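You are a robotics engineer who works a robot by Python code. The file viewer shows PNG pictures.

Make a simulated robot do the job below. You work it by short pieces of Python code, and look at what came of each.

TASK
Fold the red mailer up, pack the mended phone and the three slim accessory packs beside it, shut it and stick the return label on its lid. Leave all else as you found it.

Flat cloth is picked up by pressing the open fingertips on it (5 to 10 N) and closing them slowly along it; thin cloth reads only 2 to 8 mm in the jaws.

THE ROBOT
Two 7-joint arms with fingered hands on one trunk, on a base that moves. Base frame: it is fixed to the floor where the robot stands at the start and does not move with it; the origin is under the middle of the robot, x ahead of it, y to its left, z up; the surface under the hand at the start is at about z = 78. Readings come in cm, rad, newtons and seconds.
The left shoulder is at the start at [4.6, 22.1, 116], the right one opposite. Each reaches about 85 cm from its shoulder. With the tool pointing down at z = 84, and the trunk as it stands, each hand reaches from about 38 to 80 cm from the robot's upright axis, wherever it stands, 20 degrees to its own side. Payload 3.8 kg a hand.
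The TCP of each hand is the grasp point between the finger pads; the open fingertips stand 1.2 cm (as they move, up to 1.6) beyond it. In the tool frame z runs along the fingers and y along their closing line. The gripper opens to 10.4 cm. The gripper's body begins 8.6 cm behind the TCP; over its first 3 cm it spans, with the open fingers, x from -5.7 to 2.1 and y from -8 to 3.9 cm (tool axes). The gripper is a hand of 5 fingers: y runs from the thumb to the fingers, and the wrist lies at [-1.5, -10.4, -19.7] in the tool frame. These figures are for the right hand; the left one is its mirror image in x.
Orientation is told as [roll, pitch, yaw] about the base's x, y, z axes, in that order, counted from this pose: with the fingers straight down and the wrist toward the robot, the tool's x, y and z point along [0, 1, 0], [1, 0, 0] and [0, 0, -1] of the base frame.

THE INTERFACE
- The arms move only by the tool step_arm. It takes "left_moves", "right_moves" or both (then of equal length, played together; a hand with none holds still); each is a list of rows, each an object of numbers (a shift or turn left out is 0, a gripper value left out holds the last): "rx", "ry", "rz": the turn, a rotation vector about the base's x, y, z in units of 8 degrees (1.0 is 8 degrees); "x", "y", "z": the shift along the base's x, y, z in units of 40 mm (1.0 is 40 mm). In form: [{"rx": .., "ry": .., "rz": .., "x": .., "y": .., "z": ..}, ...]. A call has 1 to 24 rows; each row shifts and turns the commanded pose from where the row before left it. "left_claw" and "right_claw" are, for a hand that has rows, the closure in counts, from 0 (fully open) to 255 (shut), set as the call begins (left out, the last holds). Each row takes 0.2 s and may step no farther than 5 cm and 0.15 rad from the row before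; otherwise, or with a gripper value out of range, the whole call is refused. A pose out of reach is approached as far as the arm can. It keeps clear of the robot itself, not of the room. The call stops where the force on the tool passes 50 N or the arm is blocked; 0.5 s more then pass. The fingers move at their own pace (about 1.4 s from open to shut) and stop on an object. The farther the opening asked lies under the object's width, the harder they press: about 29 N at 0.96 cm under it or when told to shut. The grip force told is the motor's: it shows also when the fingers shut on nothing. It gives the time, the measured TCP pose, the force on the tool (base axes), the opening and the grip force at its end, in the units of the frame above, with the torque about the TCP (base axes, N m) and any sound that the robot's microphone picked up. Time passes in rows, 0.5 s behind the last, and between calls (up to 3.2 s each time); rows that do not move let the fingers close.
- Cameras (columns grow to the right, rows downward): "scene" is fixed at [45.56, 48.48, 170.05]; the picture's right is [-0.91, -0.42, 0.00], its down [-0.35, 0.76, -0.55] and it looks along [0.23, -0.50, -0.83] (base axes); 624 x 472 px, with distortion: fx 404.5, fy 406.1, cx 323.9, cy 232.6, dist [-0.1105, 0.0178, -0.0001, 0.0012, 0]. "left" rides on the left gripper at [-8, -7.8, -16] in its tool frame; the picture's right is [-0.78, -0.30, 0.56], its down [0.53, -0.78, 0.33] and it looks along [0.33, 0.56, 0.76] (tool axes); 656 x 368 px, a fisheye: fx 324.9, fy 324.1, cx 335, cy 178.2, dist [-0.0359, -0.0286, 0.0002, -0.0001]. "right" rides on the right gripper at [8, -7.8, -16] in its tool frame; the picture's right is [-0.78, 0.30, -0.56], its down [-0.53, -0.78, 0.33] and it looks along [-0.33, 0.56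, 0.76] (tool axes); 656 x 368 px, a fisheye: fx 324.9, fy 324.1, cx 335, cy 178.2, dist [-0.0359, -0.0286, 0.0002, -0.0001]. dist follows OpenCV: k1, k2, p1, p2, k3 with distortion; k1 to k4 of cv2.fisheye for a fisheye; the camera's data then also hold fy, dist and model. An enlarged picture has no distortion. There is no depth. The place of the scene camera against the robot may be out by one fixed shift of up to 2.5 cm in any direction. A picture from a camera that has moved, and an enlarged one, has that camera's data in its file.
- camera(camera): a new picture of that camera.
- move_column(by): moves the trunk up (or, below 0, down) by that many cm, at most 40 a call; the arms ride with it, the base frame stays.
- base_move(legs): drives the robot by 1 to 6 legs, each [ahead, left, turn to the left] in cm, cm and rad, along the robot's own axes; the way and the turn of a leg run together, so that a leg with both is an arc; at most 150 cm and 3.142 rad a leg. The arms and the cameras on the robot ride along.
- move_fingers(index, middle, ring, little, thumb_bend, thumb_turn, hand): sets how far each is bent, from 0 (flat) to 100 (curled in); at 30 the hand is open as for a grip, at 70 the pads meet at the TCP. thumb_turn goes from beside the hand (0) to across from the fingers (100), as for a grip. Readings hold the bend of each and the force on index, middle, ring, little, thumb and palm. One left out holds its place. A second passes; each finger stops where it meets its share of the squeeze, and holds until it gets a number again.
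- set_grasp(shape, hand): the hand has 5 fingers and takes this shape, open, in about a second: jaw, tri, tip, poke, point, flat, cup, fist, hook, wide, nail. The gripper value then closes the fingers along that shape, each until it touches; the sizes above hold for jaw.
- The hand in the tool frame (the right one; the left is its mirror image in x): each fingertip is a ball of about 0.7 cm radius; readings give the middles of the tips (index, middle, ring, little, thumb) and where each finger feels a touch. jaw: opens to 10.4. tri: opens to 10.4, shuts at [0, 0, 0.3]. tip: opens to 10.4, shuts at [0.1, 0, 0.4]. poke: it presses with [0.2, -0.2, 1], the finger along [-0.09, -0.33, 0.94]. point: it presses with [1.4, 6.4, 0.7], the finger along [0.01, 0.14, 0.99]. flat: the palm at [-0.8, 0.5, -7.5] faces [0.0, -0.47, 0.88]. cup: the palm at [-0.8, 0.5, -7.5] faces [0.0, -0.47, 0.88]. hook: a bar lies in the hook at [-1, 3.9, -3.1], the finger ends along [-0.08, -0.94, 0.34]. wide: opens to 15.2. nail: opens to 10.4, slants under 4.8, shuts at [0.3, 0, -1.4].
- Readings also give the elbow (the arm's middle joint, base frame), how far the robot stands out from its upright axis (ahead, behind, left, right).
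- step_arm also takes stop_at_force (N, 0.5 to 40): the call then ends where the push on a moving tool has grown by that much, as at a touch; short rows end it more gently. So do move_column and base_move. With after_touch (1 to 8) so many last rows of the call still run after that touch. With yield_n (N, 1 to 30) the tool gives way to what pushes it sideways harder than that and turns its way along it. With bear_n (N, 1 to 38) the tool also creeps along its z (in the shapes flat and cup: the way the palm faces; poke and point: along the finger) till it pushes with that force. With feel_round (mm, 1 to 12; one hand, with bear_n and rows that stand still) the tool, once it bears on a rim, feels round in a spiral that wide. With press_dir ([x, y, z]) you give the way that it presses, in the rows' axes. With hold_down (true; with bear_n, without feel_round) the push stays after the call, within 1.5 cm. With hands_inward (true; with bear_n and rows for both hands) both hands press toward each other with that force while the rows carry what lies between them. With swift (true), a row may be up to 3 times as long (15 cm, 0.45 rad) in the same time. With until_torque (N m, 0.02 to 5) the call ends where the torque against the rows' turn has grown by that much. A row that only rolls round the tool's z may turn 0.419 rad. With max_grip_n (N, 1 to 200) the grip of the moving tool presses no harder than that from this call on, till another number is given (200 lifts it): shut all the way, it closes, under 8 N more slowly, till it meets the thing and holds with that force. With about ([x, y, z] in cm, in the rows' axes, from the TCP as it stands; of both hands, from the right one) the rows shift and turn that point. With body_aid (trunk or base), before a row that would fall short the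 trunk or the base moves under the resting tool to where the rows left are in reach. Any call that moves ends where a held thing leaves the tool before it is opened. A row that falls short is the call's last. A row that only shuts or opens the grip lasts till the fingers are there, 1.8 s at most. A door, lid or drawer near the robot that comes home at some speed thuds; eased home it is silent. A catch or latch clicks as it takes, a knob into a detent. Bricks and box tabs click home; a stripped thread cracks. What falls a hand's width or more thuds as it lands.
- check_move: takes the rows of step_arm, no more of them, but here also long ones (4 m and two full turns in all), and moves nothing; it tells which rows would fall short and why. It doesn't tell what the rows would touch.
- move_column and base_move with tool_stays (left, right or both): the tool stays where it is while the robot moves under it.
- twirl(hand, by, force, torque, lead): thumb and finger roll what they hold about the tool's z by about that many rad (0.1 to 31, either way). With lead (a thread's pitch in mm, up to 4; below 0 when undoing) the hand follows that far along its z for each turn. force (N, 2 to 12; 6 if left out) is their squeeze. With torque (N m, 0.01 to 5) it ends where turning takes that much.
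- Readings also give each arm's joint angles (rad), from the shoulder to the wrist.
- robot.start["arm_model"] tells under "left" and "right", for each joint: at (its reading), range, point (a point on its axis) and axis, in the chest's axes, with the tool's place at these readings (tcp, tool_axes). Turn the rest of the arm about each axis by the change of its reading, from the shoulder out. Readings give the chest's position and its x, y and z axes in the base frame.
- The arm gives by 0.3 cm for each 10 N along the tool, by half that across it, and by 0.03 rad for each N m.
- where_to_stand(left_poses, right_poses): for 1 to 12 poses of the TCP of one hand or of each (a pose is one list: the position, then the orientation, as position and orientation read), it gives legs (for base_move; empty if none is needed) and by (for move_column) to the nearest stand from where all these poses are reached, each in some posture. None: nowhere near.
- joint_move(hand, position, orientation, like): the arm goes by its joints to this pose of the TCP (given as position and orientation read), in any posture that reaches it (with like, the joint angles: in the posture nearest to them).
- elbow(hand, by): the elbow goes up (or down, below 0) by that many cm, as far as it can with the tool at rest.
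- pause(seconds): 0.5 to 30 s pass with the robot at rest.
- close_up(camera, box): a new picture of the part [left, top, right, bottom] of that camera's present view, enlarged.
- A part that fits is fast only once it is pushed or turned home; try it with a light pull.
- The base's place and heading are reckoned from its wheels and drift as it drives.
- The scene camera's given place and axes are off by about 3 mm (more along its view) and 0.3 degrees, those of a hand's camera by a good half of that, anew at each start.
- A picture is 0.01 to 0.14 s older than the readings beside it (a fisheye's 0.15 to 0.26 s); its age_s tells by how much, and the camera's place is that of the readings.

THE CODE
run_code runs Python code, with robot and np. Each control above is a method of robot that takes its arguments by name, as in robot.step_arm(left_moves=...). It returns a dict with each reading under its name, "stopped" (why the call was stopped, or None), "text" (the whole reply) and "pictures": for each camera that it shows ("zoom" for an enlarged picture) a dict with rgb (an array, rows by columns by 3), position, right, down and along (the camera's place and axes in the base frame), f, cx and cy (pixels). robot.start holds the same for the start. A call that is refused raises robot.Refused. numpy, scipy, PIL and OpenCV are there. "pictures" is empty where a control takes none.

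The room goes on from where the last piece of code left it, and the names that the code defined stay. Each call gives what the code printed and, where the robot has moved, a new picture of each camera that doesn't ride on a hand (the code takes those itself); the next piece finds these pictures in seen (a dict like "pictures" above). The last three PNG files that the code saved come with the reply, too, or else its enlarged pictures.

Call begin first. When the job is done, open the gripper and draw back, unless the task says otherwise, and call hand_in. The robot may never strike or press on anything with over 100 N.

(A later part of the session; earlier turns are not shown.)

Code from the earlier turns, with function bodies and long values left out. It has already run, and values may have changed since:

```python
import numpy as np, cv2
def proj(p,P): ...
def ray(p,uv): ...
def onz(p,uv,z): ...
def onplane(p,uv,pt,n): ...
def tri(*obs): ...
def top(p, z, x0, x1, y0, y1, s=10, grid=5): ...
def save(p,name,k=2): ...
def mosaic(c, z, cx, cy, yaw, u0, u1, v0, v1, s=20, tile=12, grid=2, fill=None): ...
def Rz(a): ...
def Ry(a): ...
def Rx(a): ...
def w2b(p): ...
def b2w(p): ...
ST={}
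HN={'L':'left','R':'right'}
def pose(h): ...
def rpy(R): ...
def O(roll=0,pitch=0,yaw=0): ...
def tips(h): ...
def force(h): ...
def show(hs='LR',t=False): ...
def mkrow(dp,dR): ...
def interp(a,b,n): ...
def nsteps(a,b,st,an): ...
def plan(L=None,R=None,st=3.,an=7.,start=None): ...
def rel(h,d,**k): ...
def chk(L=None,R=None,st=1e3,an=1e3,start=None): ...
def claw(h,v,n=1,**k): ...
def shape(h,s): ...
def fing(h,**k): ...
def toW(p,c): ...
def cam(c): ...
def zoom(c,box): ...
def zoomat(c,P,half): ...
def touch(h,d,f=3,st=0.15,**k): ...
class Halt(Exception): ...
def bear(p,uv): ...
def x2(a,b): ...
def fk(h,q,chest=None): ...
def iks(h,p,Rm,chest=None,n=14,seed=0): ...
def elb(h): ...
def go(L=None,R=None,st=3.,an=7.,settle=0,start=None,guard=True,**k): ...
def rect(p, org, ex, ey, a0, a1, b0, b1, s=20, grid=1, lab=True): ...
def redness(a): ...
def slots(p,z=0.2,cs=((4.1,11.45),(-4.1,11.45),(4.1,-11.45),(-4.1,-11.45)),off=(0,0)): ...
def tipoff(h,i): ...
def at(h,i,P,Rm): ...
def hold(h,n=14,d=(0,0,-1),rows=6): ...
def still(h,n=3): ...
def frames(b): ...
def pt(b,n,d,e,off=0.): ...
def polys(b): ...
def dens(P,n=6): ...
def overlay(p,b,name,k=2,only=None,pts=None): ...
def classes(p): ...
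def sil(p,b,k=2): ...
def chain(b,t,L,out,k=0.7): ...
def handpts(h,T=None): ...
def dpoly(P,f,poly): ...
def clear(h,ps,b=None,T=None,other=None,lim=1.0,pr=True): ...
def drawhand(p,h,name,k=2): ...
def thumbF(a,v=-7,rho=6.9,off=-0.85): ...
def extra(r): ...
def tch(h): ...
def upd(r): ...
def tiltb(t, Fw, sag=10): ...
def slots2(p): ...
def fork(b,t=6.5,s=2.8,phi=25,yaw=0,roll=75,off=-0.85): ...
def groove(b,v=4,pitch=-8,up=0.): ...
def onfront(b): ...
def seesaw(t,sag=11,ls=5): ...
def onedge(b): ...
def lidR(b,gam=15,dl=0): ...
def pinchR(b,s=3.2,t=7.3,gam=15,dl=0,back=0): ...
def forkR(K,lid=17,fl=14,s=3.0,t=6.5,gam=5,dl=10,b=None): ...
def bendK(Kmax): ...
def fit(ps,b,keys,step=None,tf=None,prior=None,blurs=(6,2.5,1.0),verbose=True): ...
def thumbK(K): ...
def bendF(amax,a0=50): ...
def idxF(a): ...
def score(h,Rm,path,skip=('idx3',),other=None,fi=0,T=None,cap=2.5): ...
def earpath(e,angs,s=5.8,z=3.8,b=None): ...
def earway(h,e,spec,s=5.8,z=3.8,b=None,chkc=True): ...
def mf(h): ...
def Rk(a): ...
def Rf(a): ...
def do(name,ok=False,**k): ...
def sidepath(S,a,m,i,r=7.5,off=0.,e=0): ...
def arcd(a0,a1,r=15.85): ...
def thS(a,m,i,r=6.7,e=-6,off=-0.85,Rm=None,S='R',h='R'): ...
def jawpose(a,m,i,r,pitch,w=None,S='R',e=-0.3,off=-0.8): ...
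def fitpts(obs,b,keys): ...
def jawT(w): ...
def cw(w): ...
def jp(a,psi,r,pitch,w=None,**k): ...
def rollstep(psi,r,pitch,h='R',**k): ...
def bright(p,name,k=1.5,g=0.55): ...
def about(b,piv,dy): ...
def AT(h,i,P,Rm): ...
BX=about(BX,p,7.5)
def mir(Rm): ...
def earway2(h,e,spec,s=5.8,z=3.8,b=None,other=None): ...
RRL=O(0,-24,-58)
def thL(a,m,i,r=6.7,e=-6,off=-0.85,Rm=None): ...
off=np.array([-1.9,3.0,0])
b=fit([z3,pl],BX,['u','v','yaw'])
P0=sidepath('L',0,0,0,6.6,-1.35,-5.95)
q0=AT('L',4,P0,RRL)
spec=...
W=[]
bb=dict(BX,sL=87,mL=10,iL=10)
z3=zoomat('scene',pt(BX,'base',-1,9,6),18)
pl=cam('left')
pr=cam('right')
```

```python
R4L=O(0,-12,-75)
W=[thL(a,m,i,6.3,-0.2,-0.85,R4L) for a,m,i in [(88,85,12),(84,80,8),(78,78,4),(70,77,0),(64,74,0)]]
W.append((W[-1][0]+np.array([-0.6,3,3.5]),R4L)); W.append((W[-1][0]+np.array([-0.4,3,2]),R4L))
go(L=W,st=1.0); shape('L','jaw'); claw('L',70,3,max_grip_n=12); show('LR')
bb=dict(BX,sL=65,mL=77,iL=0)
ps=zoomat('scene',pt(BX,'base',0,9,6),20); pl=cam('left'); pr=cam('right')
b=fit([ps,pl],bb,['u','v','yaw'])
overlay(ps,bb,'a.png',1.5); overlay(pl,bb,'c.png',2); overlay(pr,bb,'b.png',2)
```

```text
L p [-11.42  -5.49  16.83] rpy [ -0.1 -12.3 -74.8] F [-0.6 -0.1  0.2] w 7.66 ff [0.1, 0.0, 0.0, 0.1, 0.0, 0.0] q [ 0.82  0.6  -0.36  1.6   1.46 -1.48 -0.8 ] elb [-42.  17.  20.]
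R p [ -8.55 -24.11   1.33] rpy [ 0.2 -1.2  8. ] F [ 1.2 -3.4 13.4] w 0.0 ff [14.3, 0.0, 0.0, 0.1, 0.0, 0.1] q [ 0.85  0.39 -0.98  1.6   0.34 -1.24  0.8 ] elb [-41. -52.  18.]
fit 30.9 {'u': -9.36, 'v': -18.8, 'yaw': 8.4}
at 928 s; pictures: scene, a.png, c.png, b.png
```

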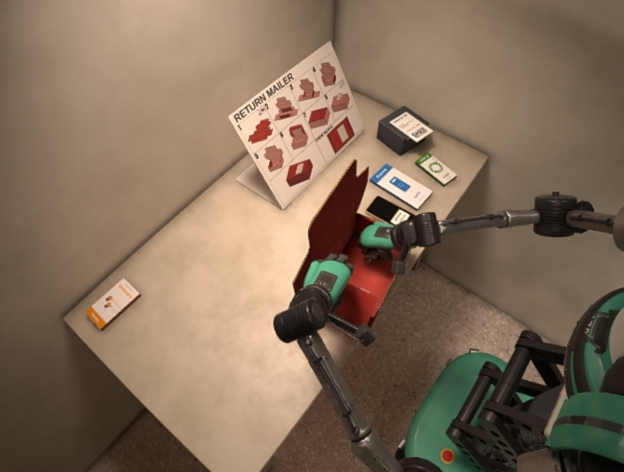

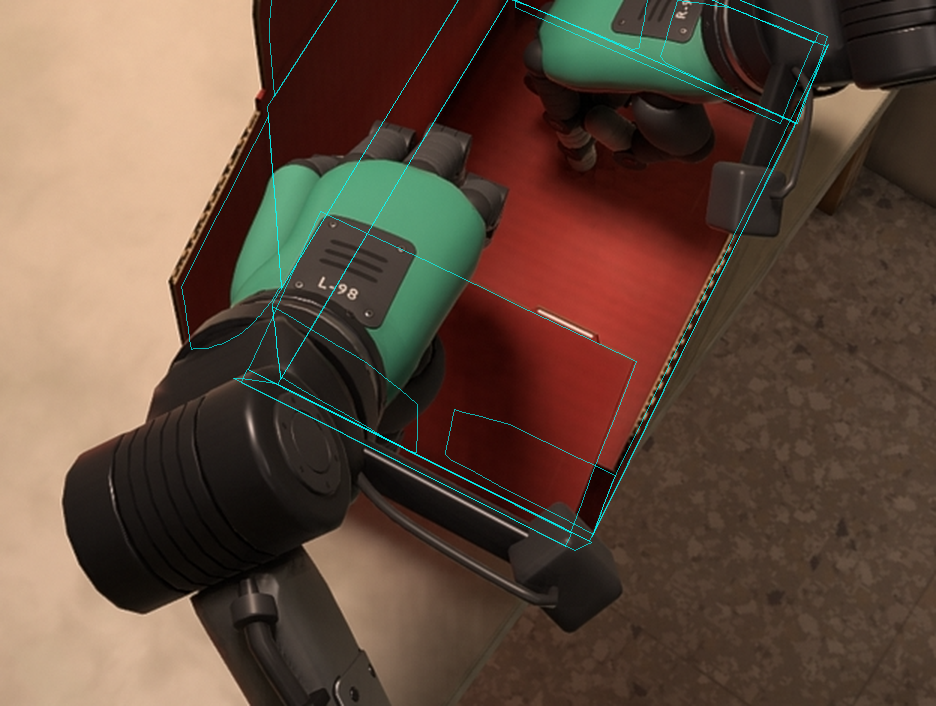

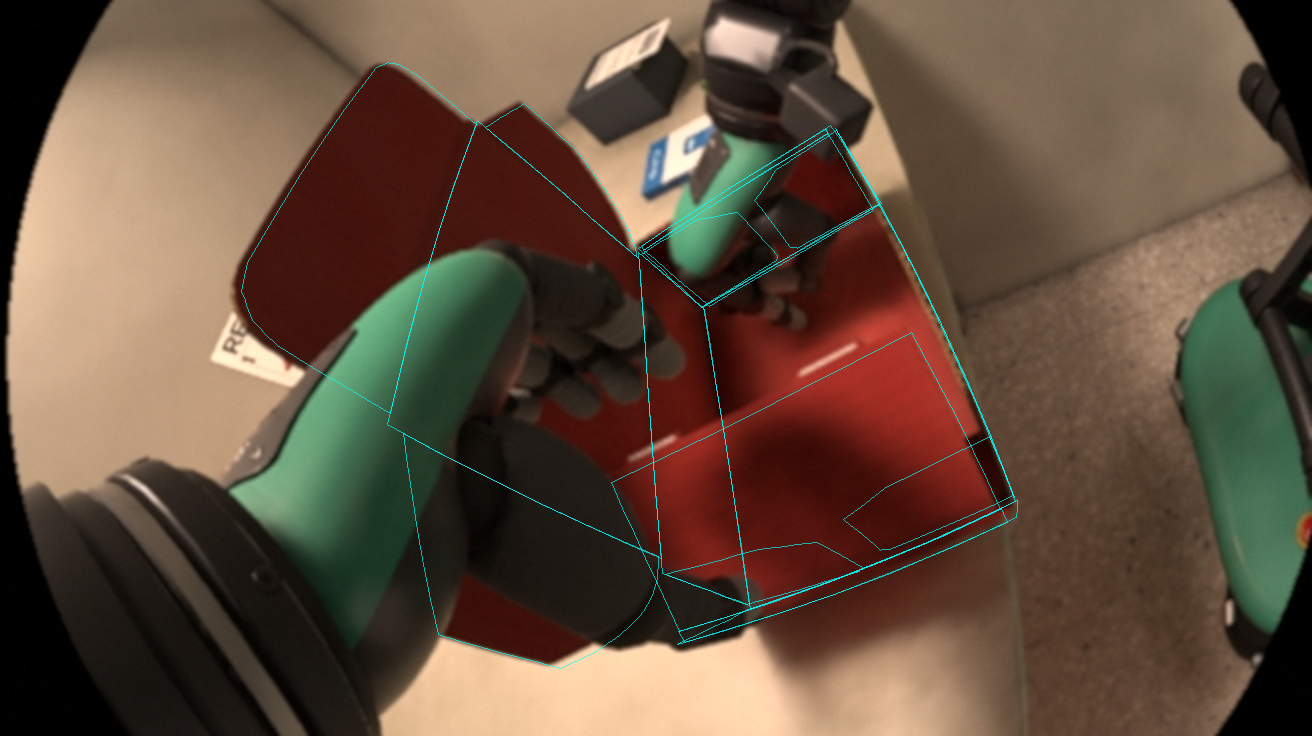

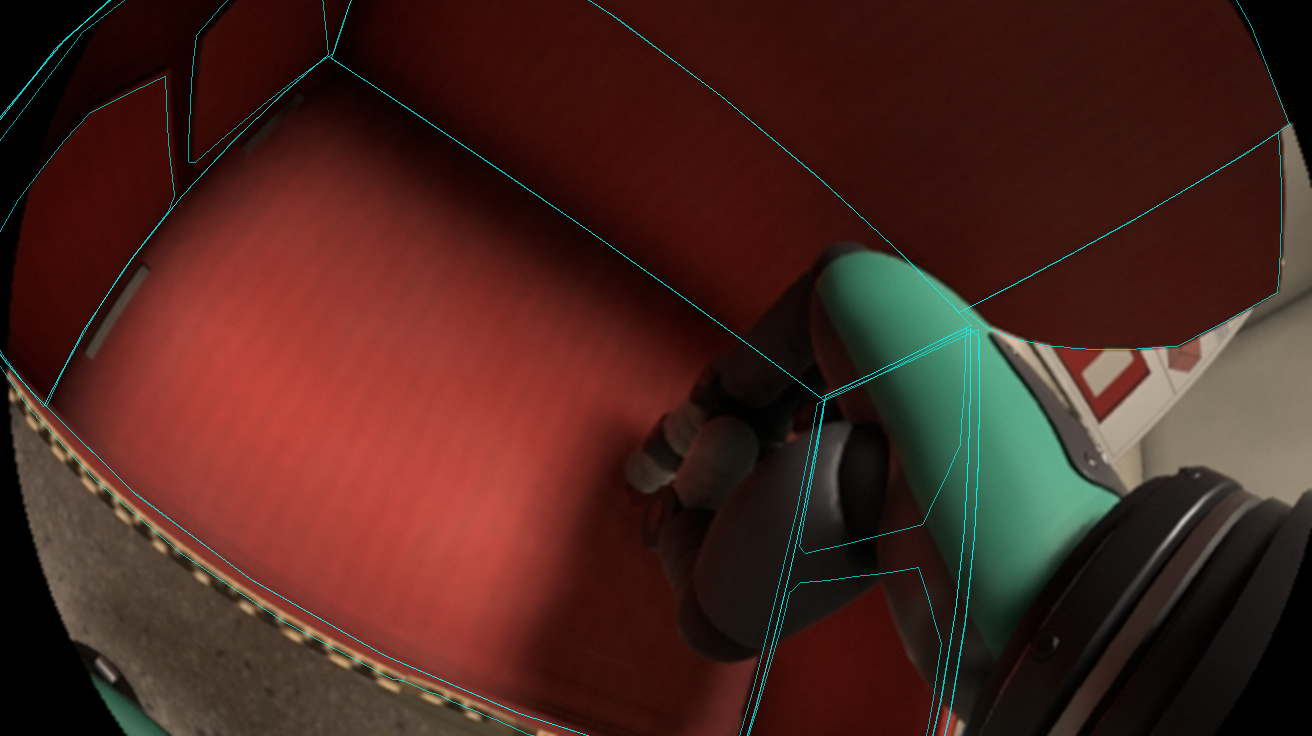

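```python
def jawposeL(a,psi,r,pitch,w=None,e=-0.3,off=-0.8):
    m=min(psi,90); i=psi-m
    P=sidepath('L',a,m,i,r,off,e); Rm=O(0,pitch,BX['yaw']-90)
    b=dict(BX,sL=a,mL=m,iL=i); f=frames(b)['sL']
    TT=lambda x: jawT(x)*np.array([-1,1,1])
    if w is None:
        ws=np.linspace(0,10.4,105); d=[]
        for x in ws:
            T=TT(x); p=P-Rm@T[1]; d.append((p+Rm@T[4]-f[0])@f[3]+0.85)
        w=ws[np.argmin(np.abs(d))]
    T=TT(w); return P-Rm@T[1],Rm,w,T,b
p0=jawposeL(65,77,5.4,-22,w=7.6,off=-2.5)
W=[p0[:2]]+[jawposeL(a,s,5.4,-22,w=7.6)[:2] for a,s in [(65,77),(72,79),(79,82),(85,86),(88,92)]]
go(L=W[0],st=2); go(L=W[1:],st=0.6); show('L',True)
def rollstepL(psi,r,pitch,**k):
    p,Rm,w,T,b=jawposeL(90,psi,r,pitch)
    go(L=(p,Rm),st=0.35,an=2,left_claw=cw(w+0.1),**k)
    print(psi,'w',round(w,2),ST['left_gripper_width'],'F',force('L').round(1),ST['left_finger forces'],tips('L')[[1,4]].round(1).tolist())
    return b
for psi,r,pi in [(98,5.4,-20),(108,5.35,-17),(118,5.3,-14),(128,5.3,-11),(138,5.3,-8),(148,5.4,-5)]:
    b=rollstepL(psi,r,pi)
pl=cam('left'); pr=cam('right')
overlay(pl,b,'c.png',2); overlay(pr,b,'b.png',2); show('R')
```

```text
L p [-12.37  -8.89   7.43] rpy [ -0.2 -21.9 -81.5] F [-0.   0.2 -0.1] w 7.74 ff [0.0, 0.7, 0.0, 0.0, 0.0, 0.0] q [ 0.64  0.5  -0.34  1.46  1.55 -1.37 -1.15] elb [-45.  15.  17.]
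  bend [41.0, 40.0, 41.0, 41.0, 40.0, 99.0] tips [[-12.42, -13.2, 8.75], [-10.61, -13.0, 8.62], [-8.98, -12.78, 9.1], [-7.54, -12.07, 10.46], [-12.98, -4.76, 5.43]]
98 w 5.8 5.28 F [-0.5  1.2  0. ] [0.7, 0.0, 0.1, 0.1, 1.7, 0.0] [[-10.8, -12.9, 7.7], [-12.9, -6.7, 5.5]]
108 w 5.6 5.91 F [-0.1 -1.   1.3] [0.0, 1.1, 0.1, 0.0, 0.2, 0.0] [[-10.5, -13.4, 7.3], [-12.7, -6.6, 5.2]]
118 w 5.2 4.89 F [1.3 2.2 3.1] [1.0, 0.3, 0.1, 0.1, 2.2, 0.1] [[-10.6, -12.7, 5.9], [-12.7, -6.6, 4.5]]
128 w 4.7 4.98 F [ 0.1 -0.4  3. ] [1.2, 0.6, 0.6, 0.0, 0.4, 0.0] [[-10.7, -12.8, 5.4], [-12.9, -6.6, 4.2]]
138 w 4.1 4.15 F [0.6 0.5 3.7] [2.0, 0.5, 0.4, 0.0, 3.9, 0.1] [[-10.9, -12.0, 4.6], [-12.8, -6.8, 3.8]]
148 w 3.5 3.59 F [-1.7  2.7  3.6] [1.7, 0.2, 0.0, 0.0, 4.2, 0.0] [[-11.0, -11.2, 3.8], [-12.9, -6.7, 3.5]]
R p [ -8.57 -24.04   1.37] rpy [ 0.2 -1.3  8. ] F [-0.  -2.7 14.3] w 0.0 ff [14.1, 0.0, 0.0, 0.0, 0.1, 0.0] q [ 0.85  0.39 -0.98  1.6   0.34 -1.24  0.81] elb [-41. -52.  18.]
at 939 s; pictures: scene, c.png, b.png
```

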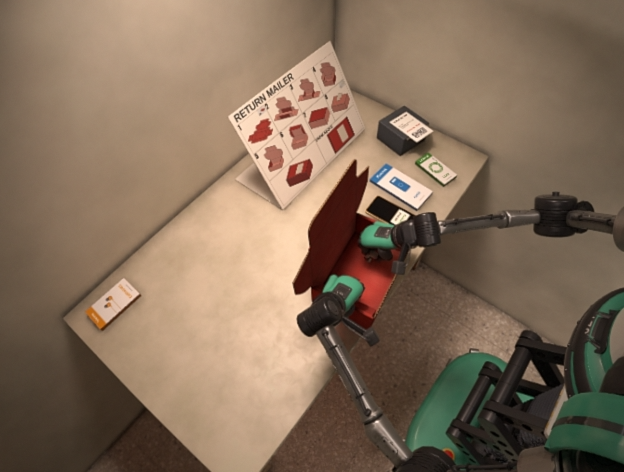

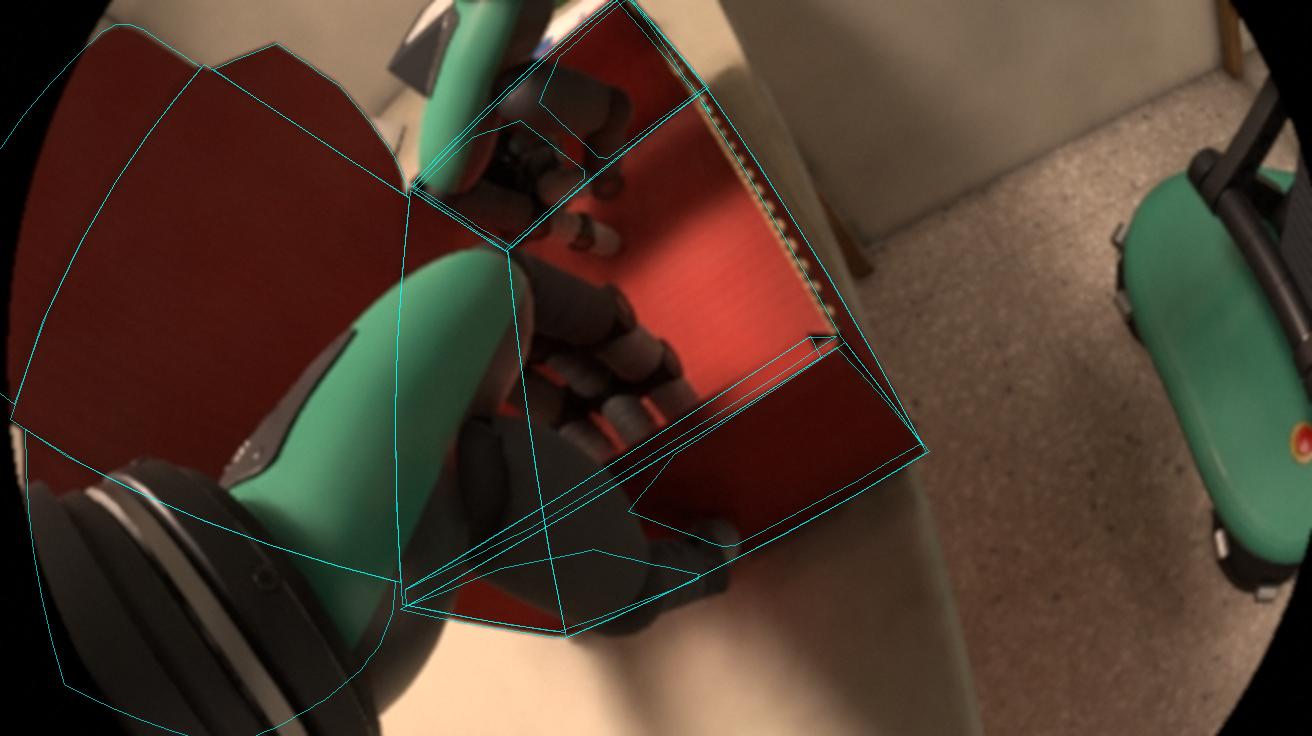

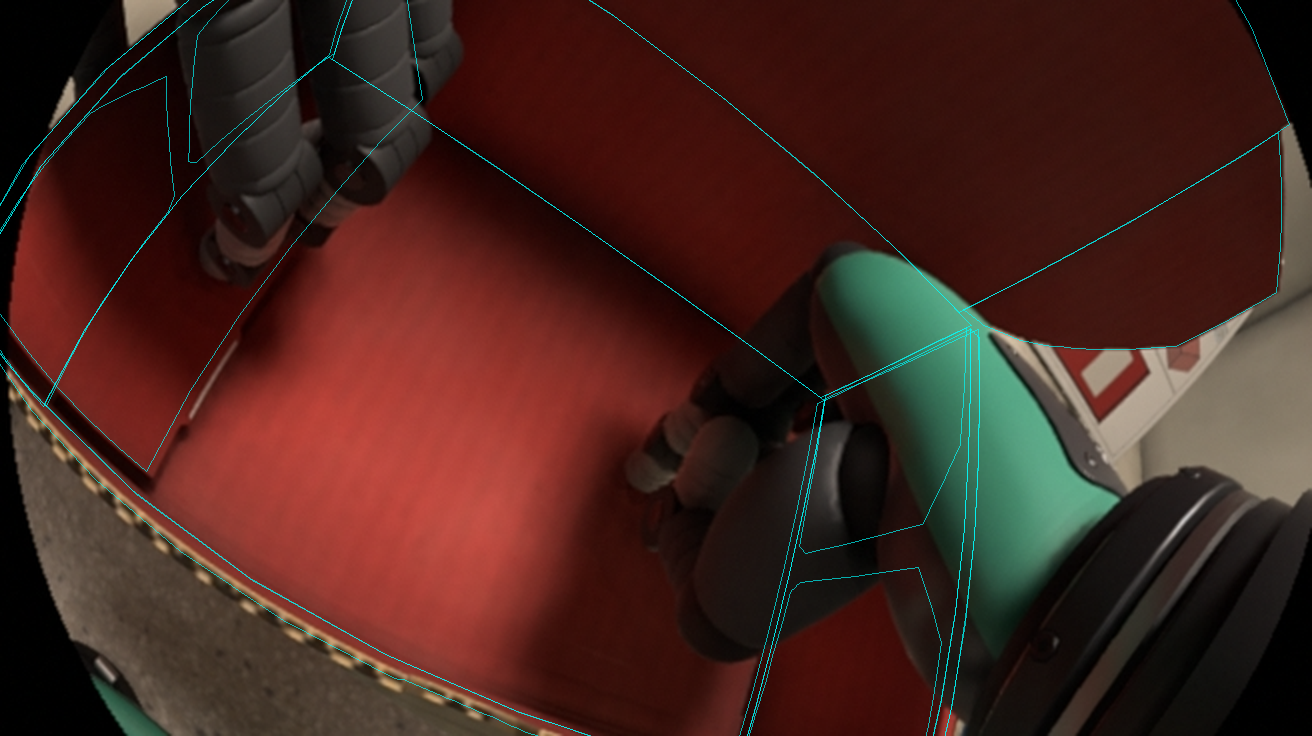

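```python
YL=BX['yaw']-90
def st(h): 
    n=HN[h]; print(pose(h)[0],'w',ST[n+'_gripper_width'],force(h).round(1),ST[n+'_finger forces'])
go(L=(pt(BX,'base',-1.3,10.8,2.7),O(0,-2,YL)),st=0.3); st('L')
go(L=(pt(BX,'base',-1.3,11.0,2.15),O(0,0,YL)),st=0.3,left_claw=cw(3.1)); st('L')
for vv,pi,w in [(11.3,-2,2.4),(11.5,-5,1.7),(11.7,-8,0)]:
    go(L=(pt(BX,'base',-1.3,vv,2.3),O(0,pi,YL)),st=0.15,an=1.0,left_claw=cw(w),max_grip_n=25,settle=3); st('L')
z1=zoomat('right',pt(BX,'base',-3.8,11.4,0.2),3.5); bright(z1,'a.png')
```

```text
[-12.43  -8.89   2.74] w 3.46 [ 0.9 -2.2  1.7] [1.7, 0.1, 0.0, 0.1, 0.1, 0.0]
[-12.39  -8.45   2.26] w 3.22 [-0.3 -1.7  1.4] [0.9, 0.9, 0.0, 0.0, 0.0, 0.0]
[-12.29  -8.34   2.42] w 2.57 [ 0.4 -3.  -0.1] [3.6, 2.4, 1.8, 0.0, 4.6, 0.0]
[-12.45  -7.93   2.27] w 2.09 [ 1.4 -3.4 -0.1] [4.4, 2.9, 1.6, 0.9, 6.7, 0.0]
[step_arm] heard: click, click
[-12.37  -7.57   2.27] w 1.21 [-0.7  3.1  0.2] [9.7, 4.3, 0.4, 1.1, 18.6, 0.0]
at 946 s; pictures: scene, a.png
```

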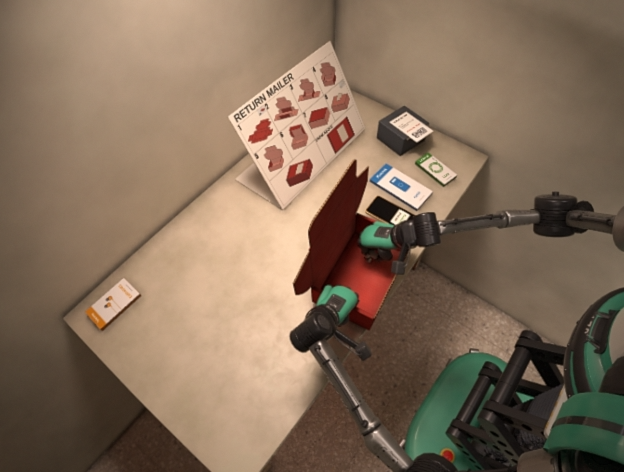

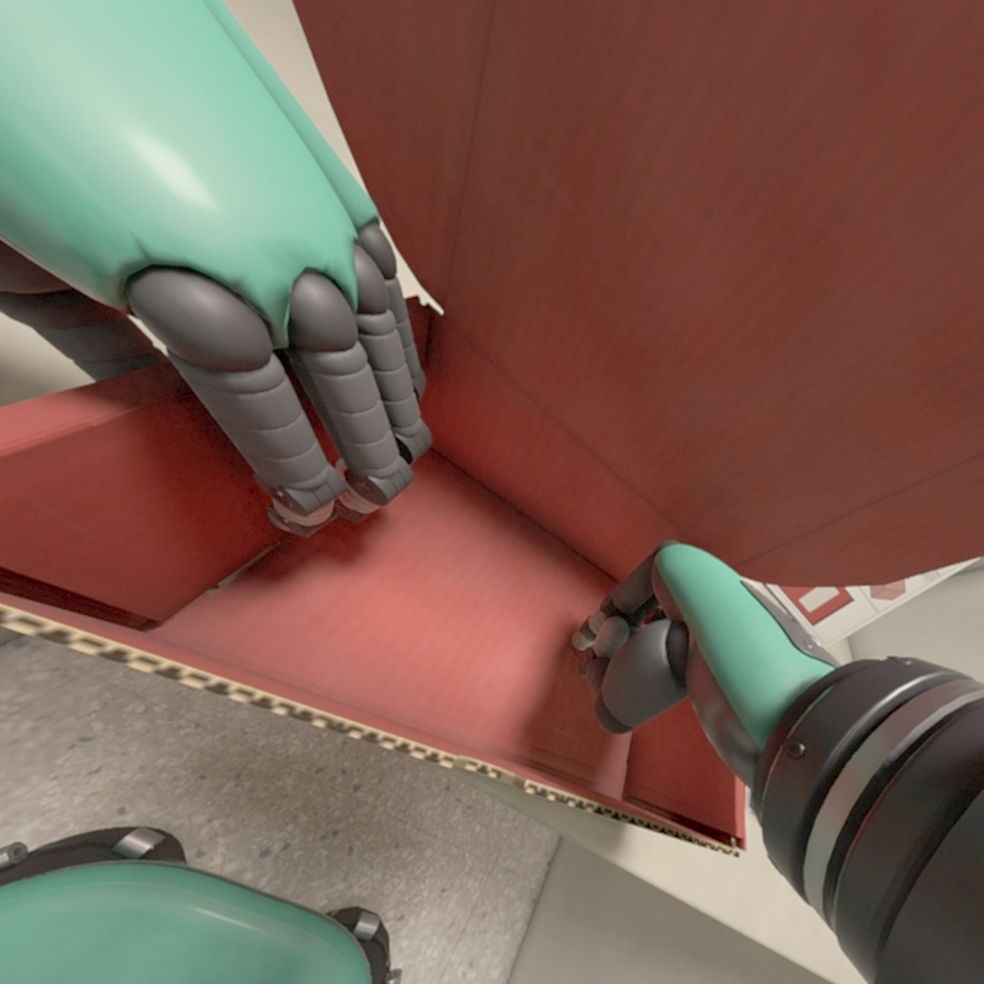

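```python
p=pose('L')[0]
for pi,dz in [(-4,-0.1),(0,-0.2)]:
    go(L=(p+np.array([0,0,dz]),O(0,pi,YL)),st=0.1,an=1.0,settle=2); st('L')
claw('L',cw(2.3),4); st('L'); claw('L',cw(4.5),3); st('L')
BX.update(sL=90,mL=90,iL=90,eKL=90,eFL=90)
go(L=[(pose('L')[0]+np.array([0,0,9]),None),(np.array([-14,-3,16.]),O(0,0,-50))],st=1.5,an=5)
def zpix(c,P,hw):
    b=cam(c); uv=proj(b,P); hh,ww=b['rgb'].shape[:2]
    x0=np.clip(uv[0]-hw,0,ww-2*hw); y0=np.clip(uv[1]-hw,0,hh-2*hw); return zoom(c,[x0,y0,x0+2*hw,y0+2*hw])
z1=zpix('right',pt(BX,'base',0,11.4,1.5),75); bright(z1,'a.png')
z2=zpix('left',pt(BX,'base',0,-11.4,2),60); bright(z2,'b.png')
ps=zoomat('scene',pt(BX,'base',0,0,6),22); overlay(ps,BX,'c.png',1.5)
```

```text
[-12.46  -7.63   2.35] w 1.04 [-1.2  4.1 -0.3] [9.3, 5.0, 1.1, 0.4, 19.5, 0.0]
[-12.43  -7.65   2.35] w 0.96 [-2.2  2.4  3.3] [9.5, 5.3, 0.8, 0.0, 18.7, 0.0]
[-12.36  -7.61   2.21] w 2.3 [ 1.2  0.2 -0.2] [0.0, 0.0, 0.0, 0.0, 0.0, 0.1]
[-12.36  -7.61   2.21] w 4.45 [-0.7 -0.2  0.3] [0.0, 0.0, 0.0, 0.0, 0.0, 0.1]
at 957 s; pictures: scene, a.png, b.png, c.png
```

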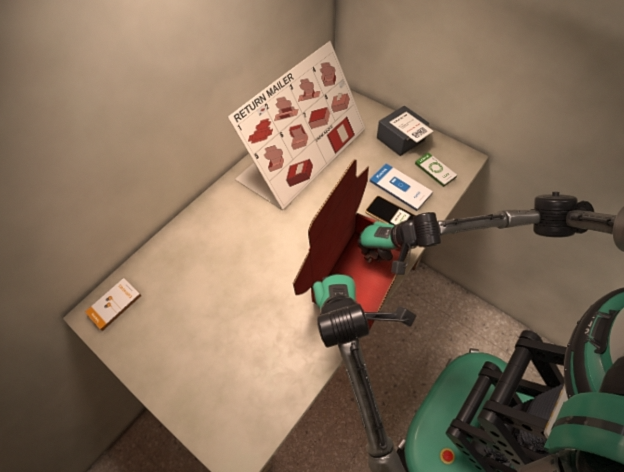

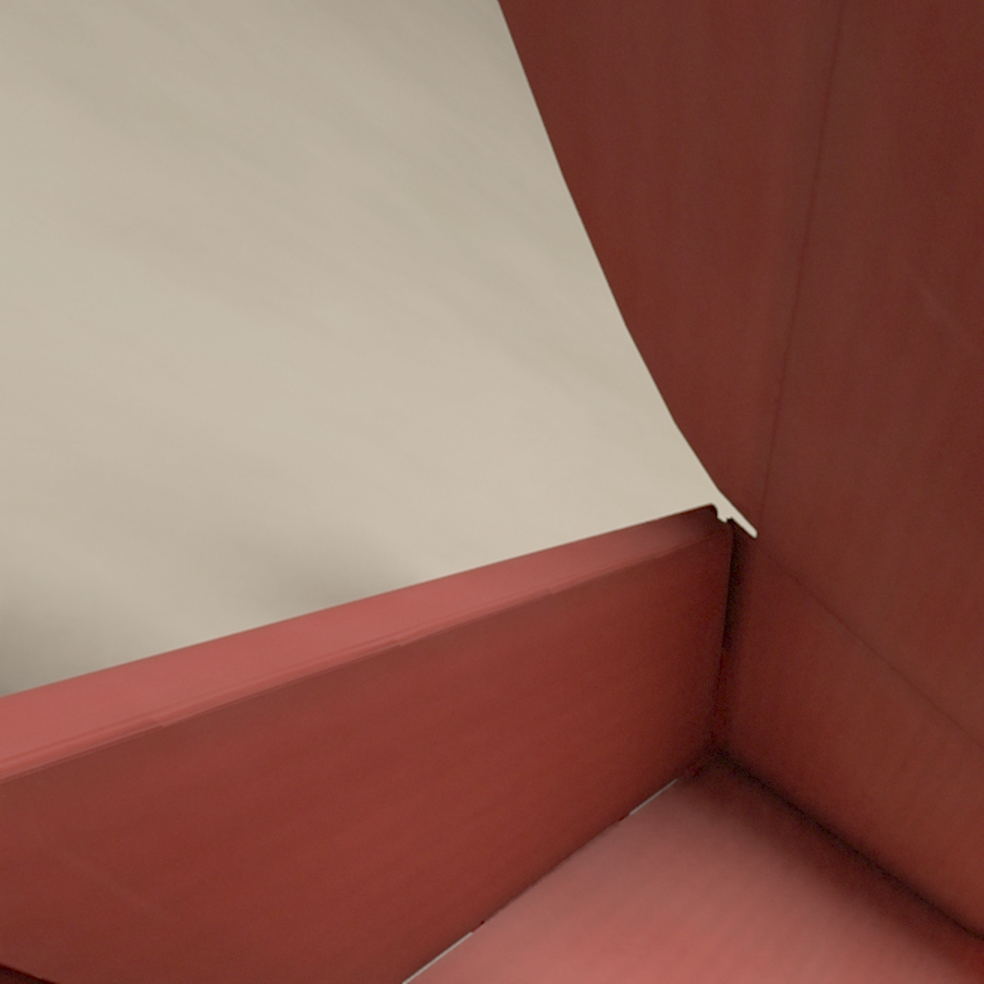

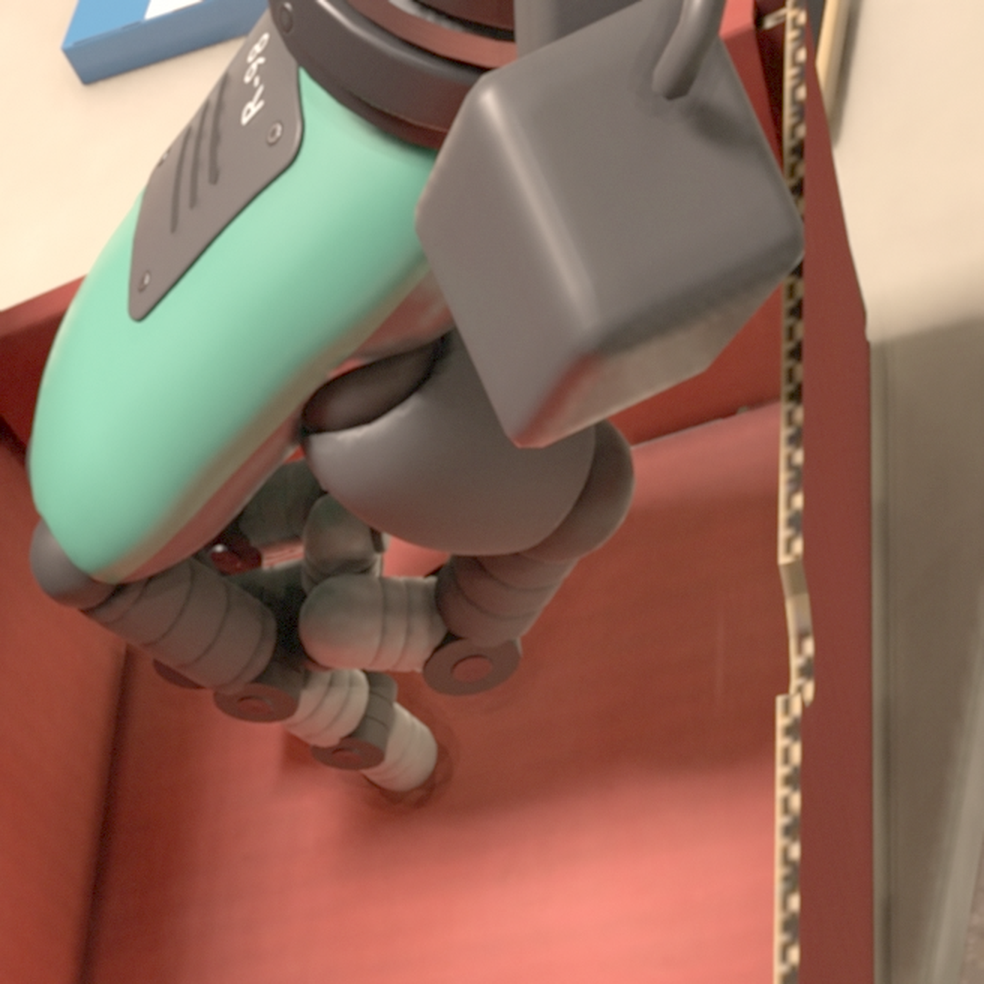

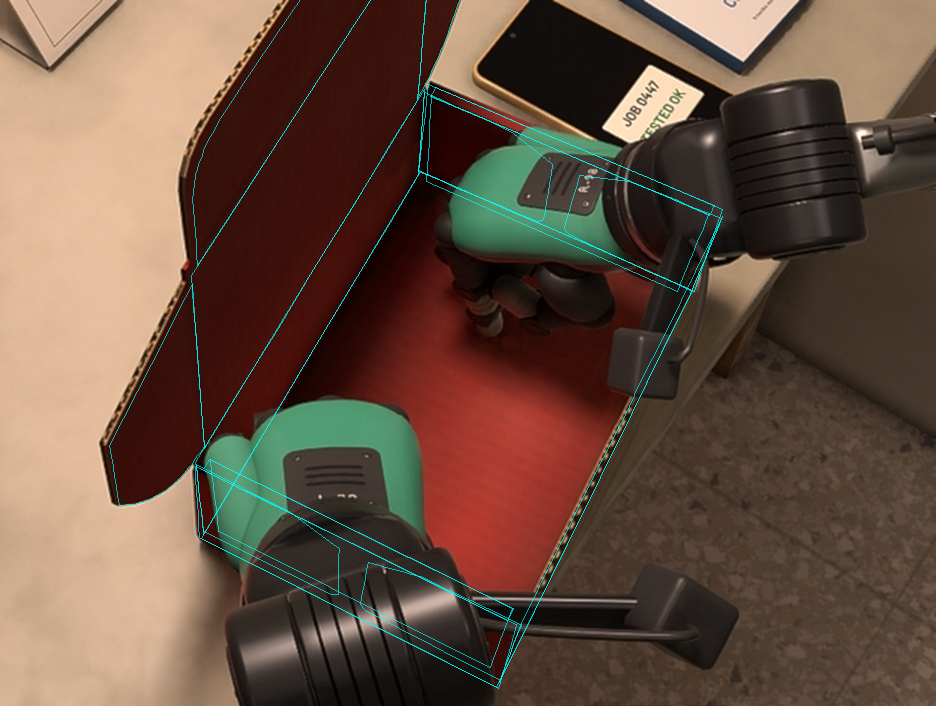

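```python
rel('R',[0,0,3],st=0.6); go(R=[(np.array([-9.5,-25,13.]),None),(np.array([-15,-36,19.]),O(0,0,0))],st=2.5)
go(L=[(pt(BX,'base',-1.3,11.8,12),O(0,0,YL)),(pt(BX,'base',-1.3,11.8,4.4),O(0,0,YL))],st=2,an=5)
claw('L',255,8,max_grip_n=14); st('L')
p0,R0=pose('L'); tgt=dict(BX,u=-5.0,v=-18.0,yaw=0.)
go(L=(p0+pt(tgt,'base',-1.3,11.8,4.4)-pt(BX,'base',-1.3,11.8,4.4),Rz(-BX['yaw']-3)@R0),st=0.4,an=1.0); st('L')
claw('L',cw(4),5)
BX.update(u=-5.0,v=-18.0,yaw=0.)
go(L=[(pose('L')[0]+np.array([0,0,9]),None),(np.array([-14,2,17.]),O(0,0,-30))],st=2,an=5)
z3=zoomat('scene',pt(BX,'base',0,0,6),26); pl=cam('left'); pr=cam('right')
b=fit([z3,pl,pr],BX,['u','v','yaw']); BX.update({k:b[k] for k in ('u','v','yaw')})
overlay(z3,BX,'a.png',1.5); overlay(pr,BX,'b.png',2)
z4=zoomat('scene',np.array([-3,-54,1.]),24); save(z4,'c.png',2)
```

```text
off R [-0.21 -0.12 -0.97] 1.1 deg
[-12.61  -7.63   4.64] w 0.22 [ 0.6 -0.2 -0.1] [8.9, 2.8, 2.0, 0.5, 14.0, 0.0]
[-6.38 -6.07  4.53] w 0.21 [0.4 0.1 0.4] [8.7, 2.0, 2.7, 0.8, 13.9, 0.0]
fit 42.8 {'u': -4.04, 'v': -17.21, 'yaw': 3.29}
at 978 s; pictures: scene, a.png, b.png, c.png
```

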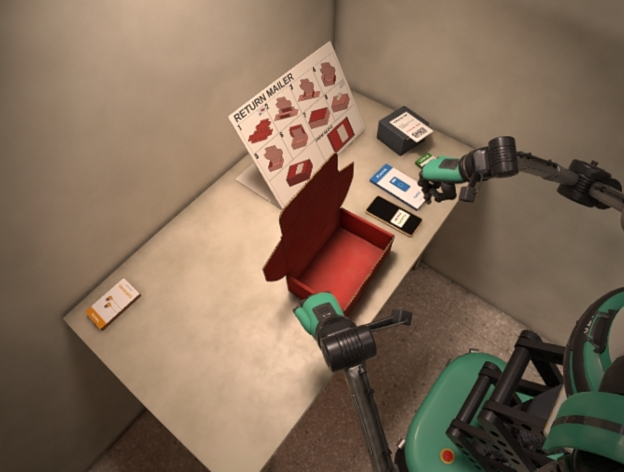

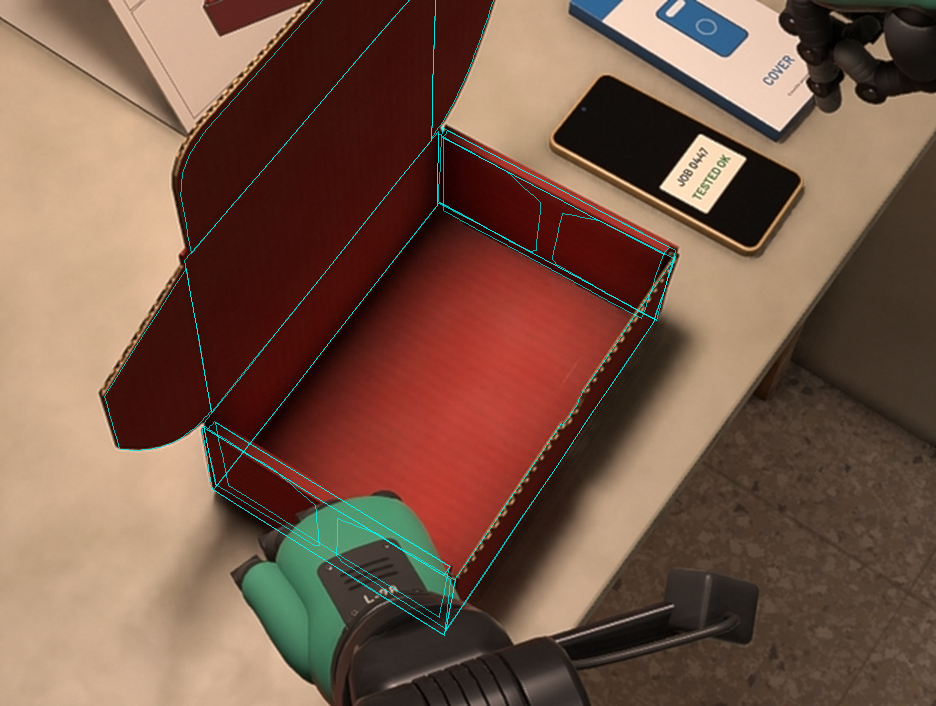

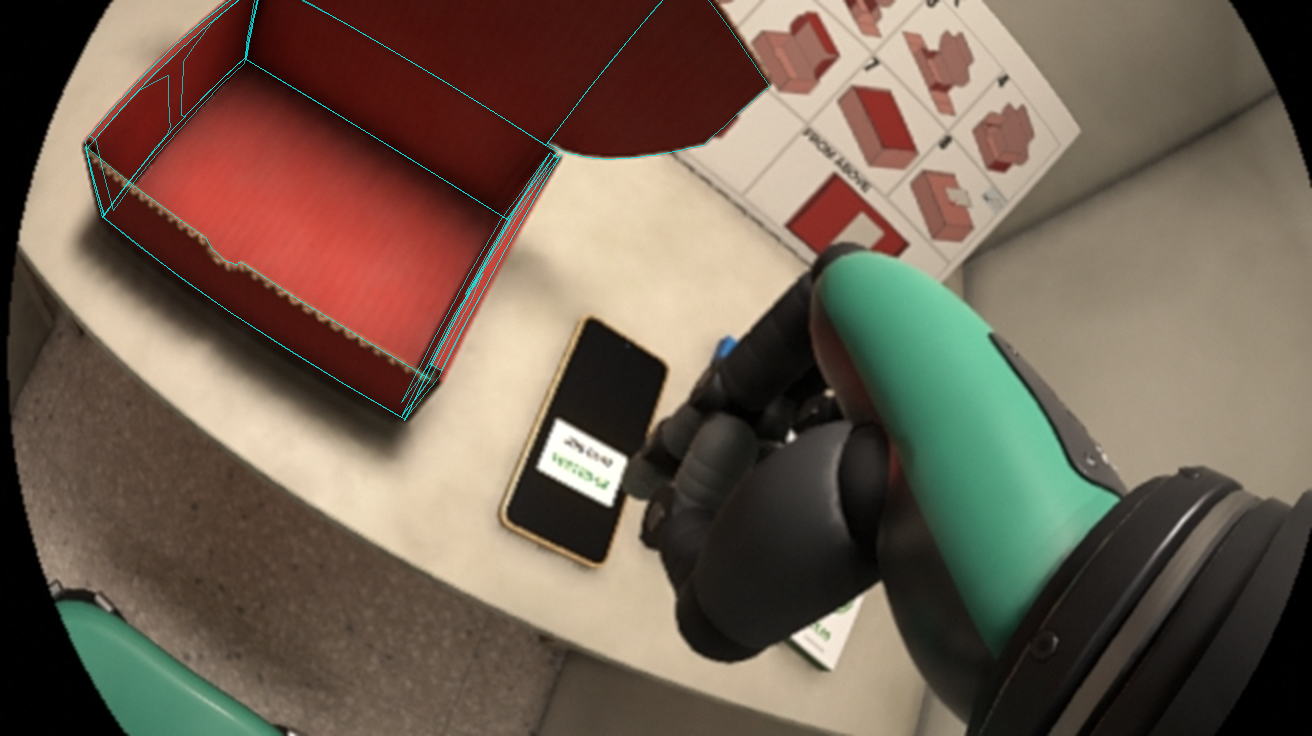

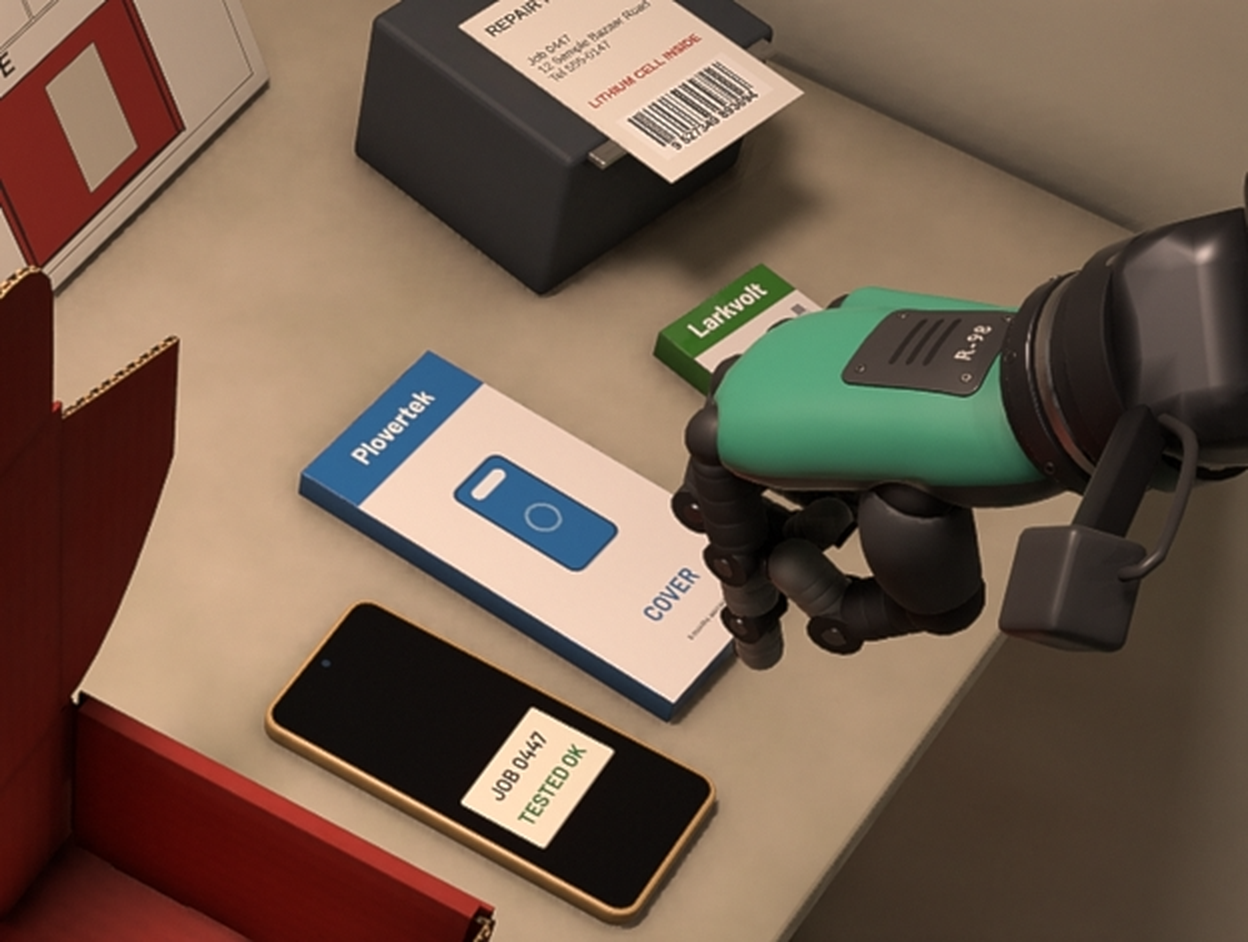

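```python
shape('R','jaw'); claw('R',0,1,max_grip_n=15)
def lookpose(h,campos,target,rollpref):
    # tool orientation rollpref kept; place camera at campos
    c=np.array([8 if h=='R' else -8,-7.8,-16.]); return (np.asarray(campos,float)-rollpref@c,rollpref)
go(R=[(np.array([-10,-45,24.]),O(0,0,35)),(np.array([-4,-56,14.]),O(0,5,75))],st=2.5,an=6); show('R')
pA=cam('right'); save(pA,'a.png',2)
zA=zoomat('scene',np.array([-3,-54,1.]),24)
go(R=[(np.array([-6,-64,18.]),O(0,10,10))],st=2.5,an=6); show('R')
pB=cam('right'); save(pB,'b.png',2)
zB=zoomat('scene',np.array([-3,-54,1.]),24); save(zB,'c.png',2)
```

```text
R p [ -4.07 -55.95  13.83] rpy [ 0.4  5.1 75.2] F [-0.4  0.2 -0.3] w 9.76 ff [0.0, 0.0, 0.0, 0.0, 0.0, 0.0] q [ 1.31  0.61 -0.59  0.7   1.34 -1.67 -1.38] elb [-37. -58.  31.]
R p [ -5.8  -64.13  18.03] rpy [-0.2 10.1  9.7] F [-0.2 -0.4 -0.5] w 9.76 ff [0.0, 0.0, 0.0, 0.0, 0.0, 0.1] q [ 1.1   0.92 -0.52  1.24  1.09 -1.46 -0.14] elb [-44. -65.  29.]
at 987 s; pictures: scene, a.png, b.png, c.png
```

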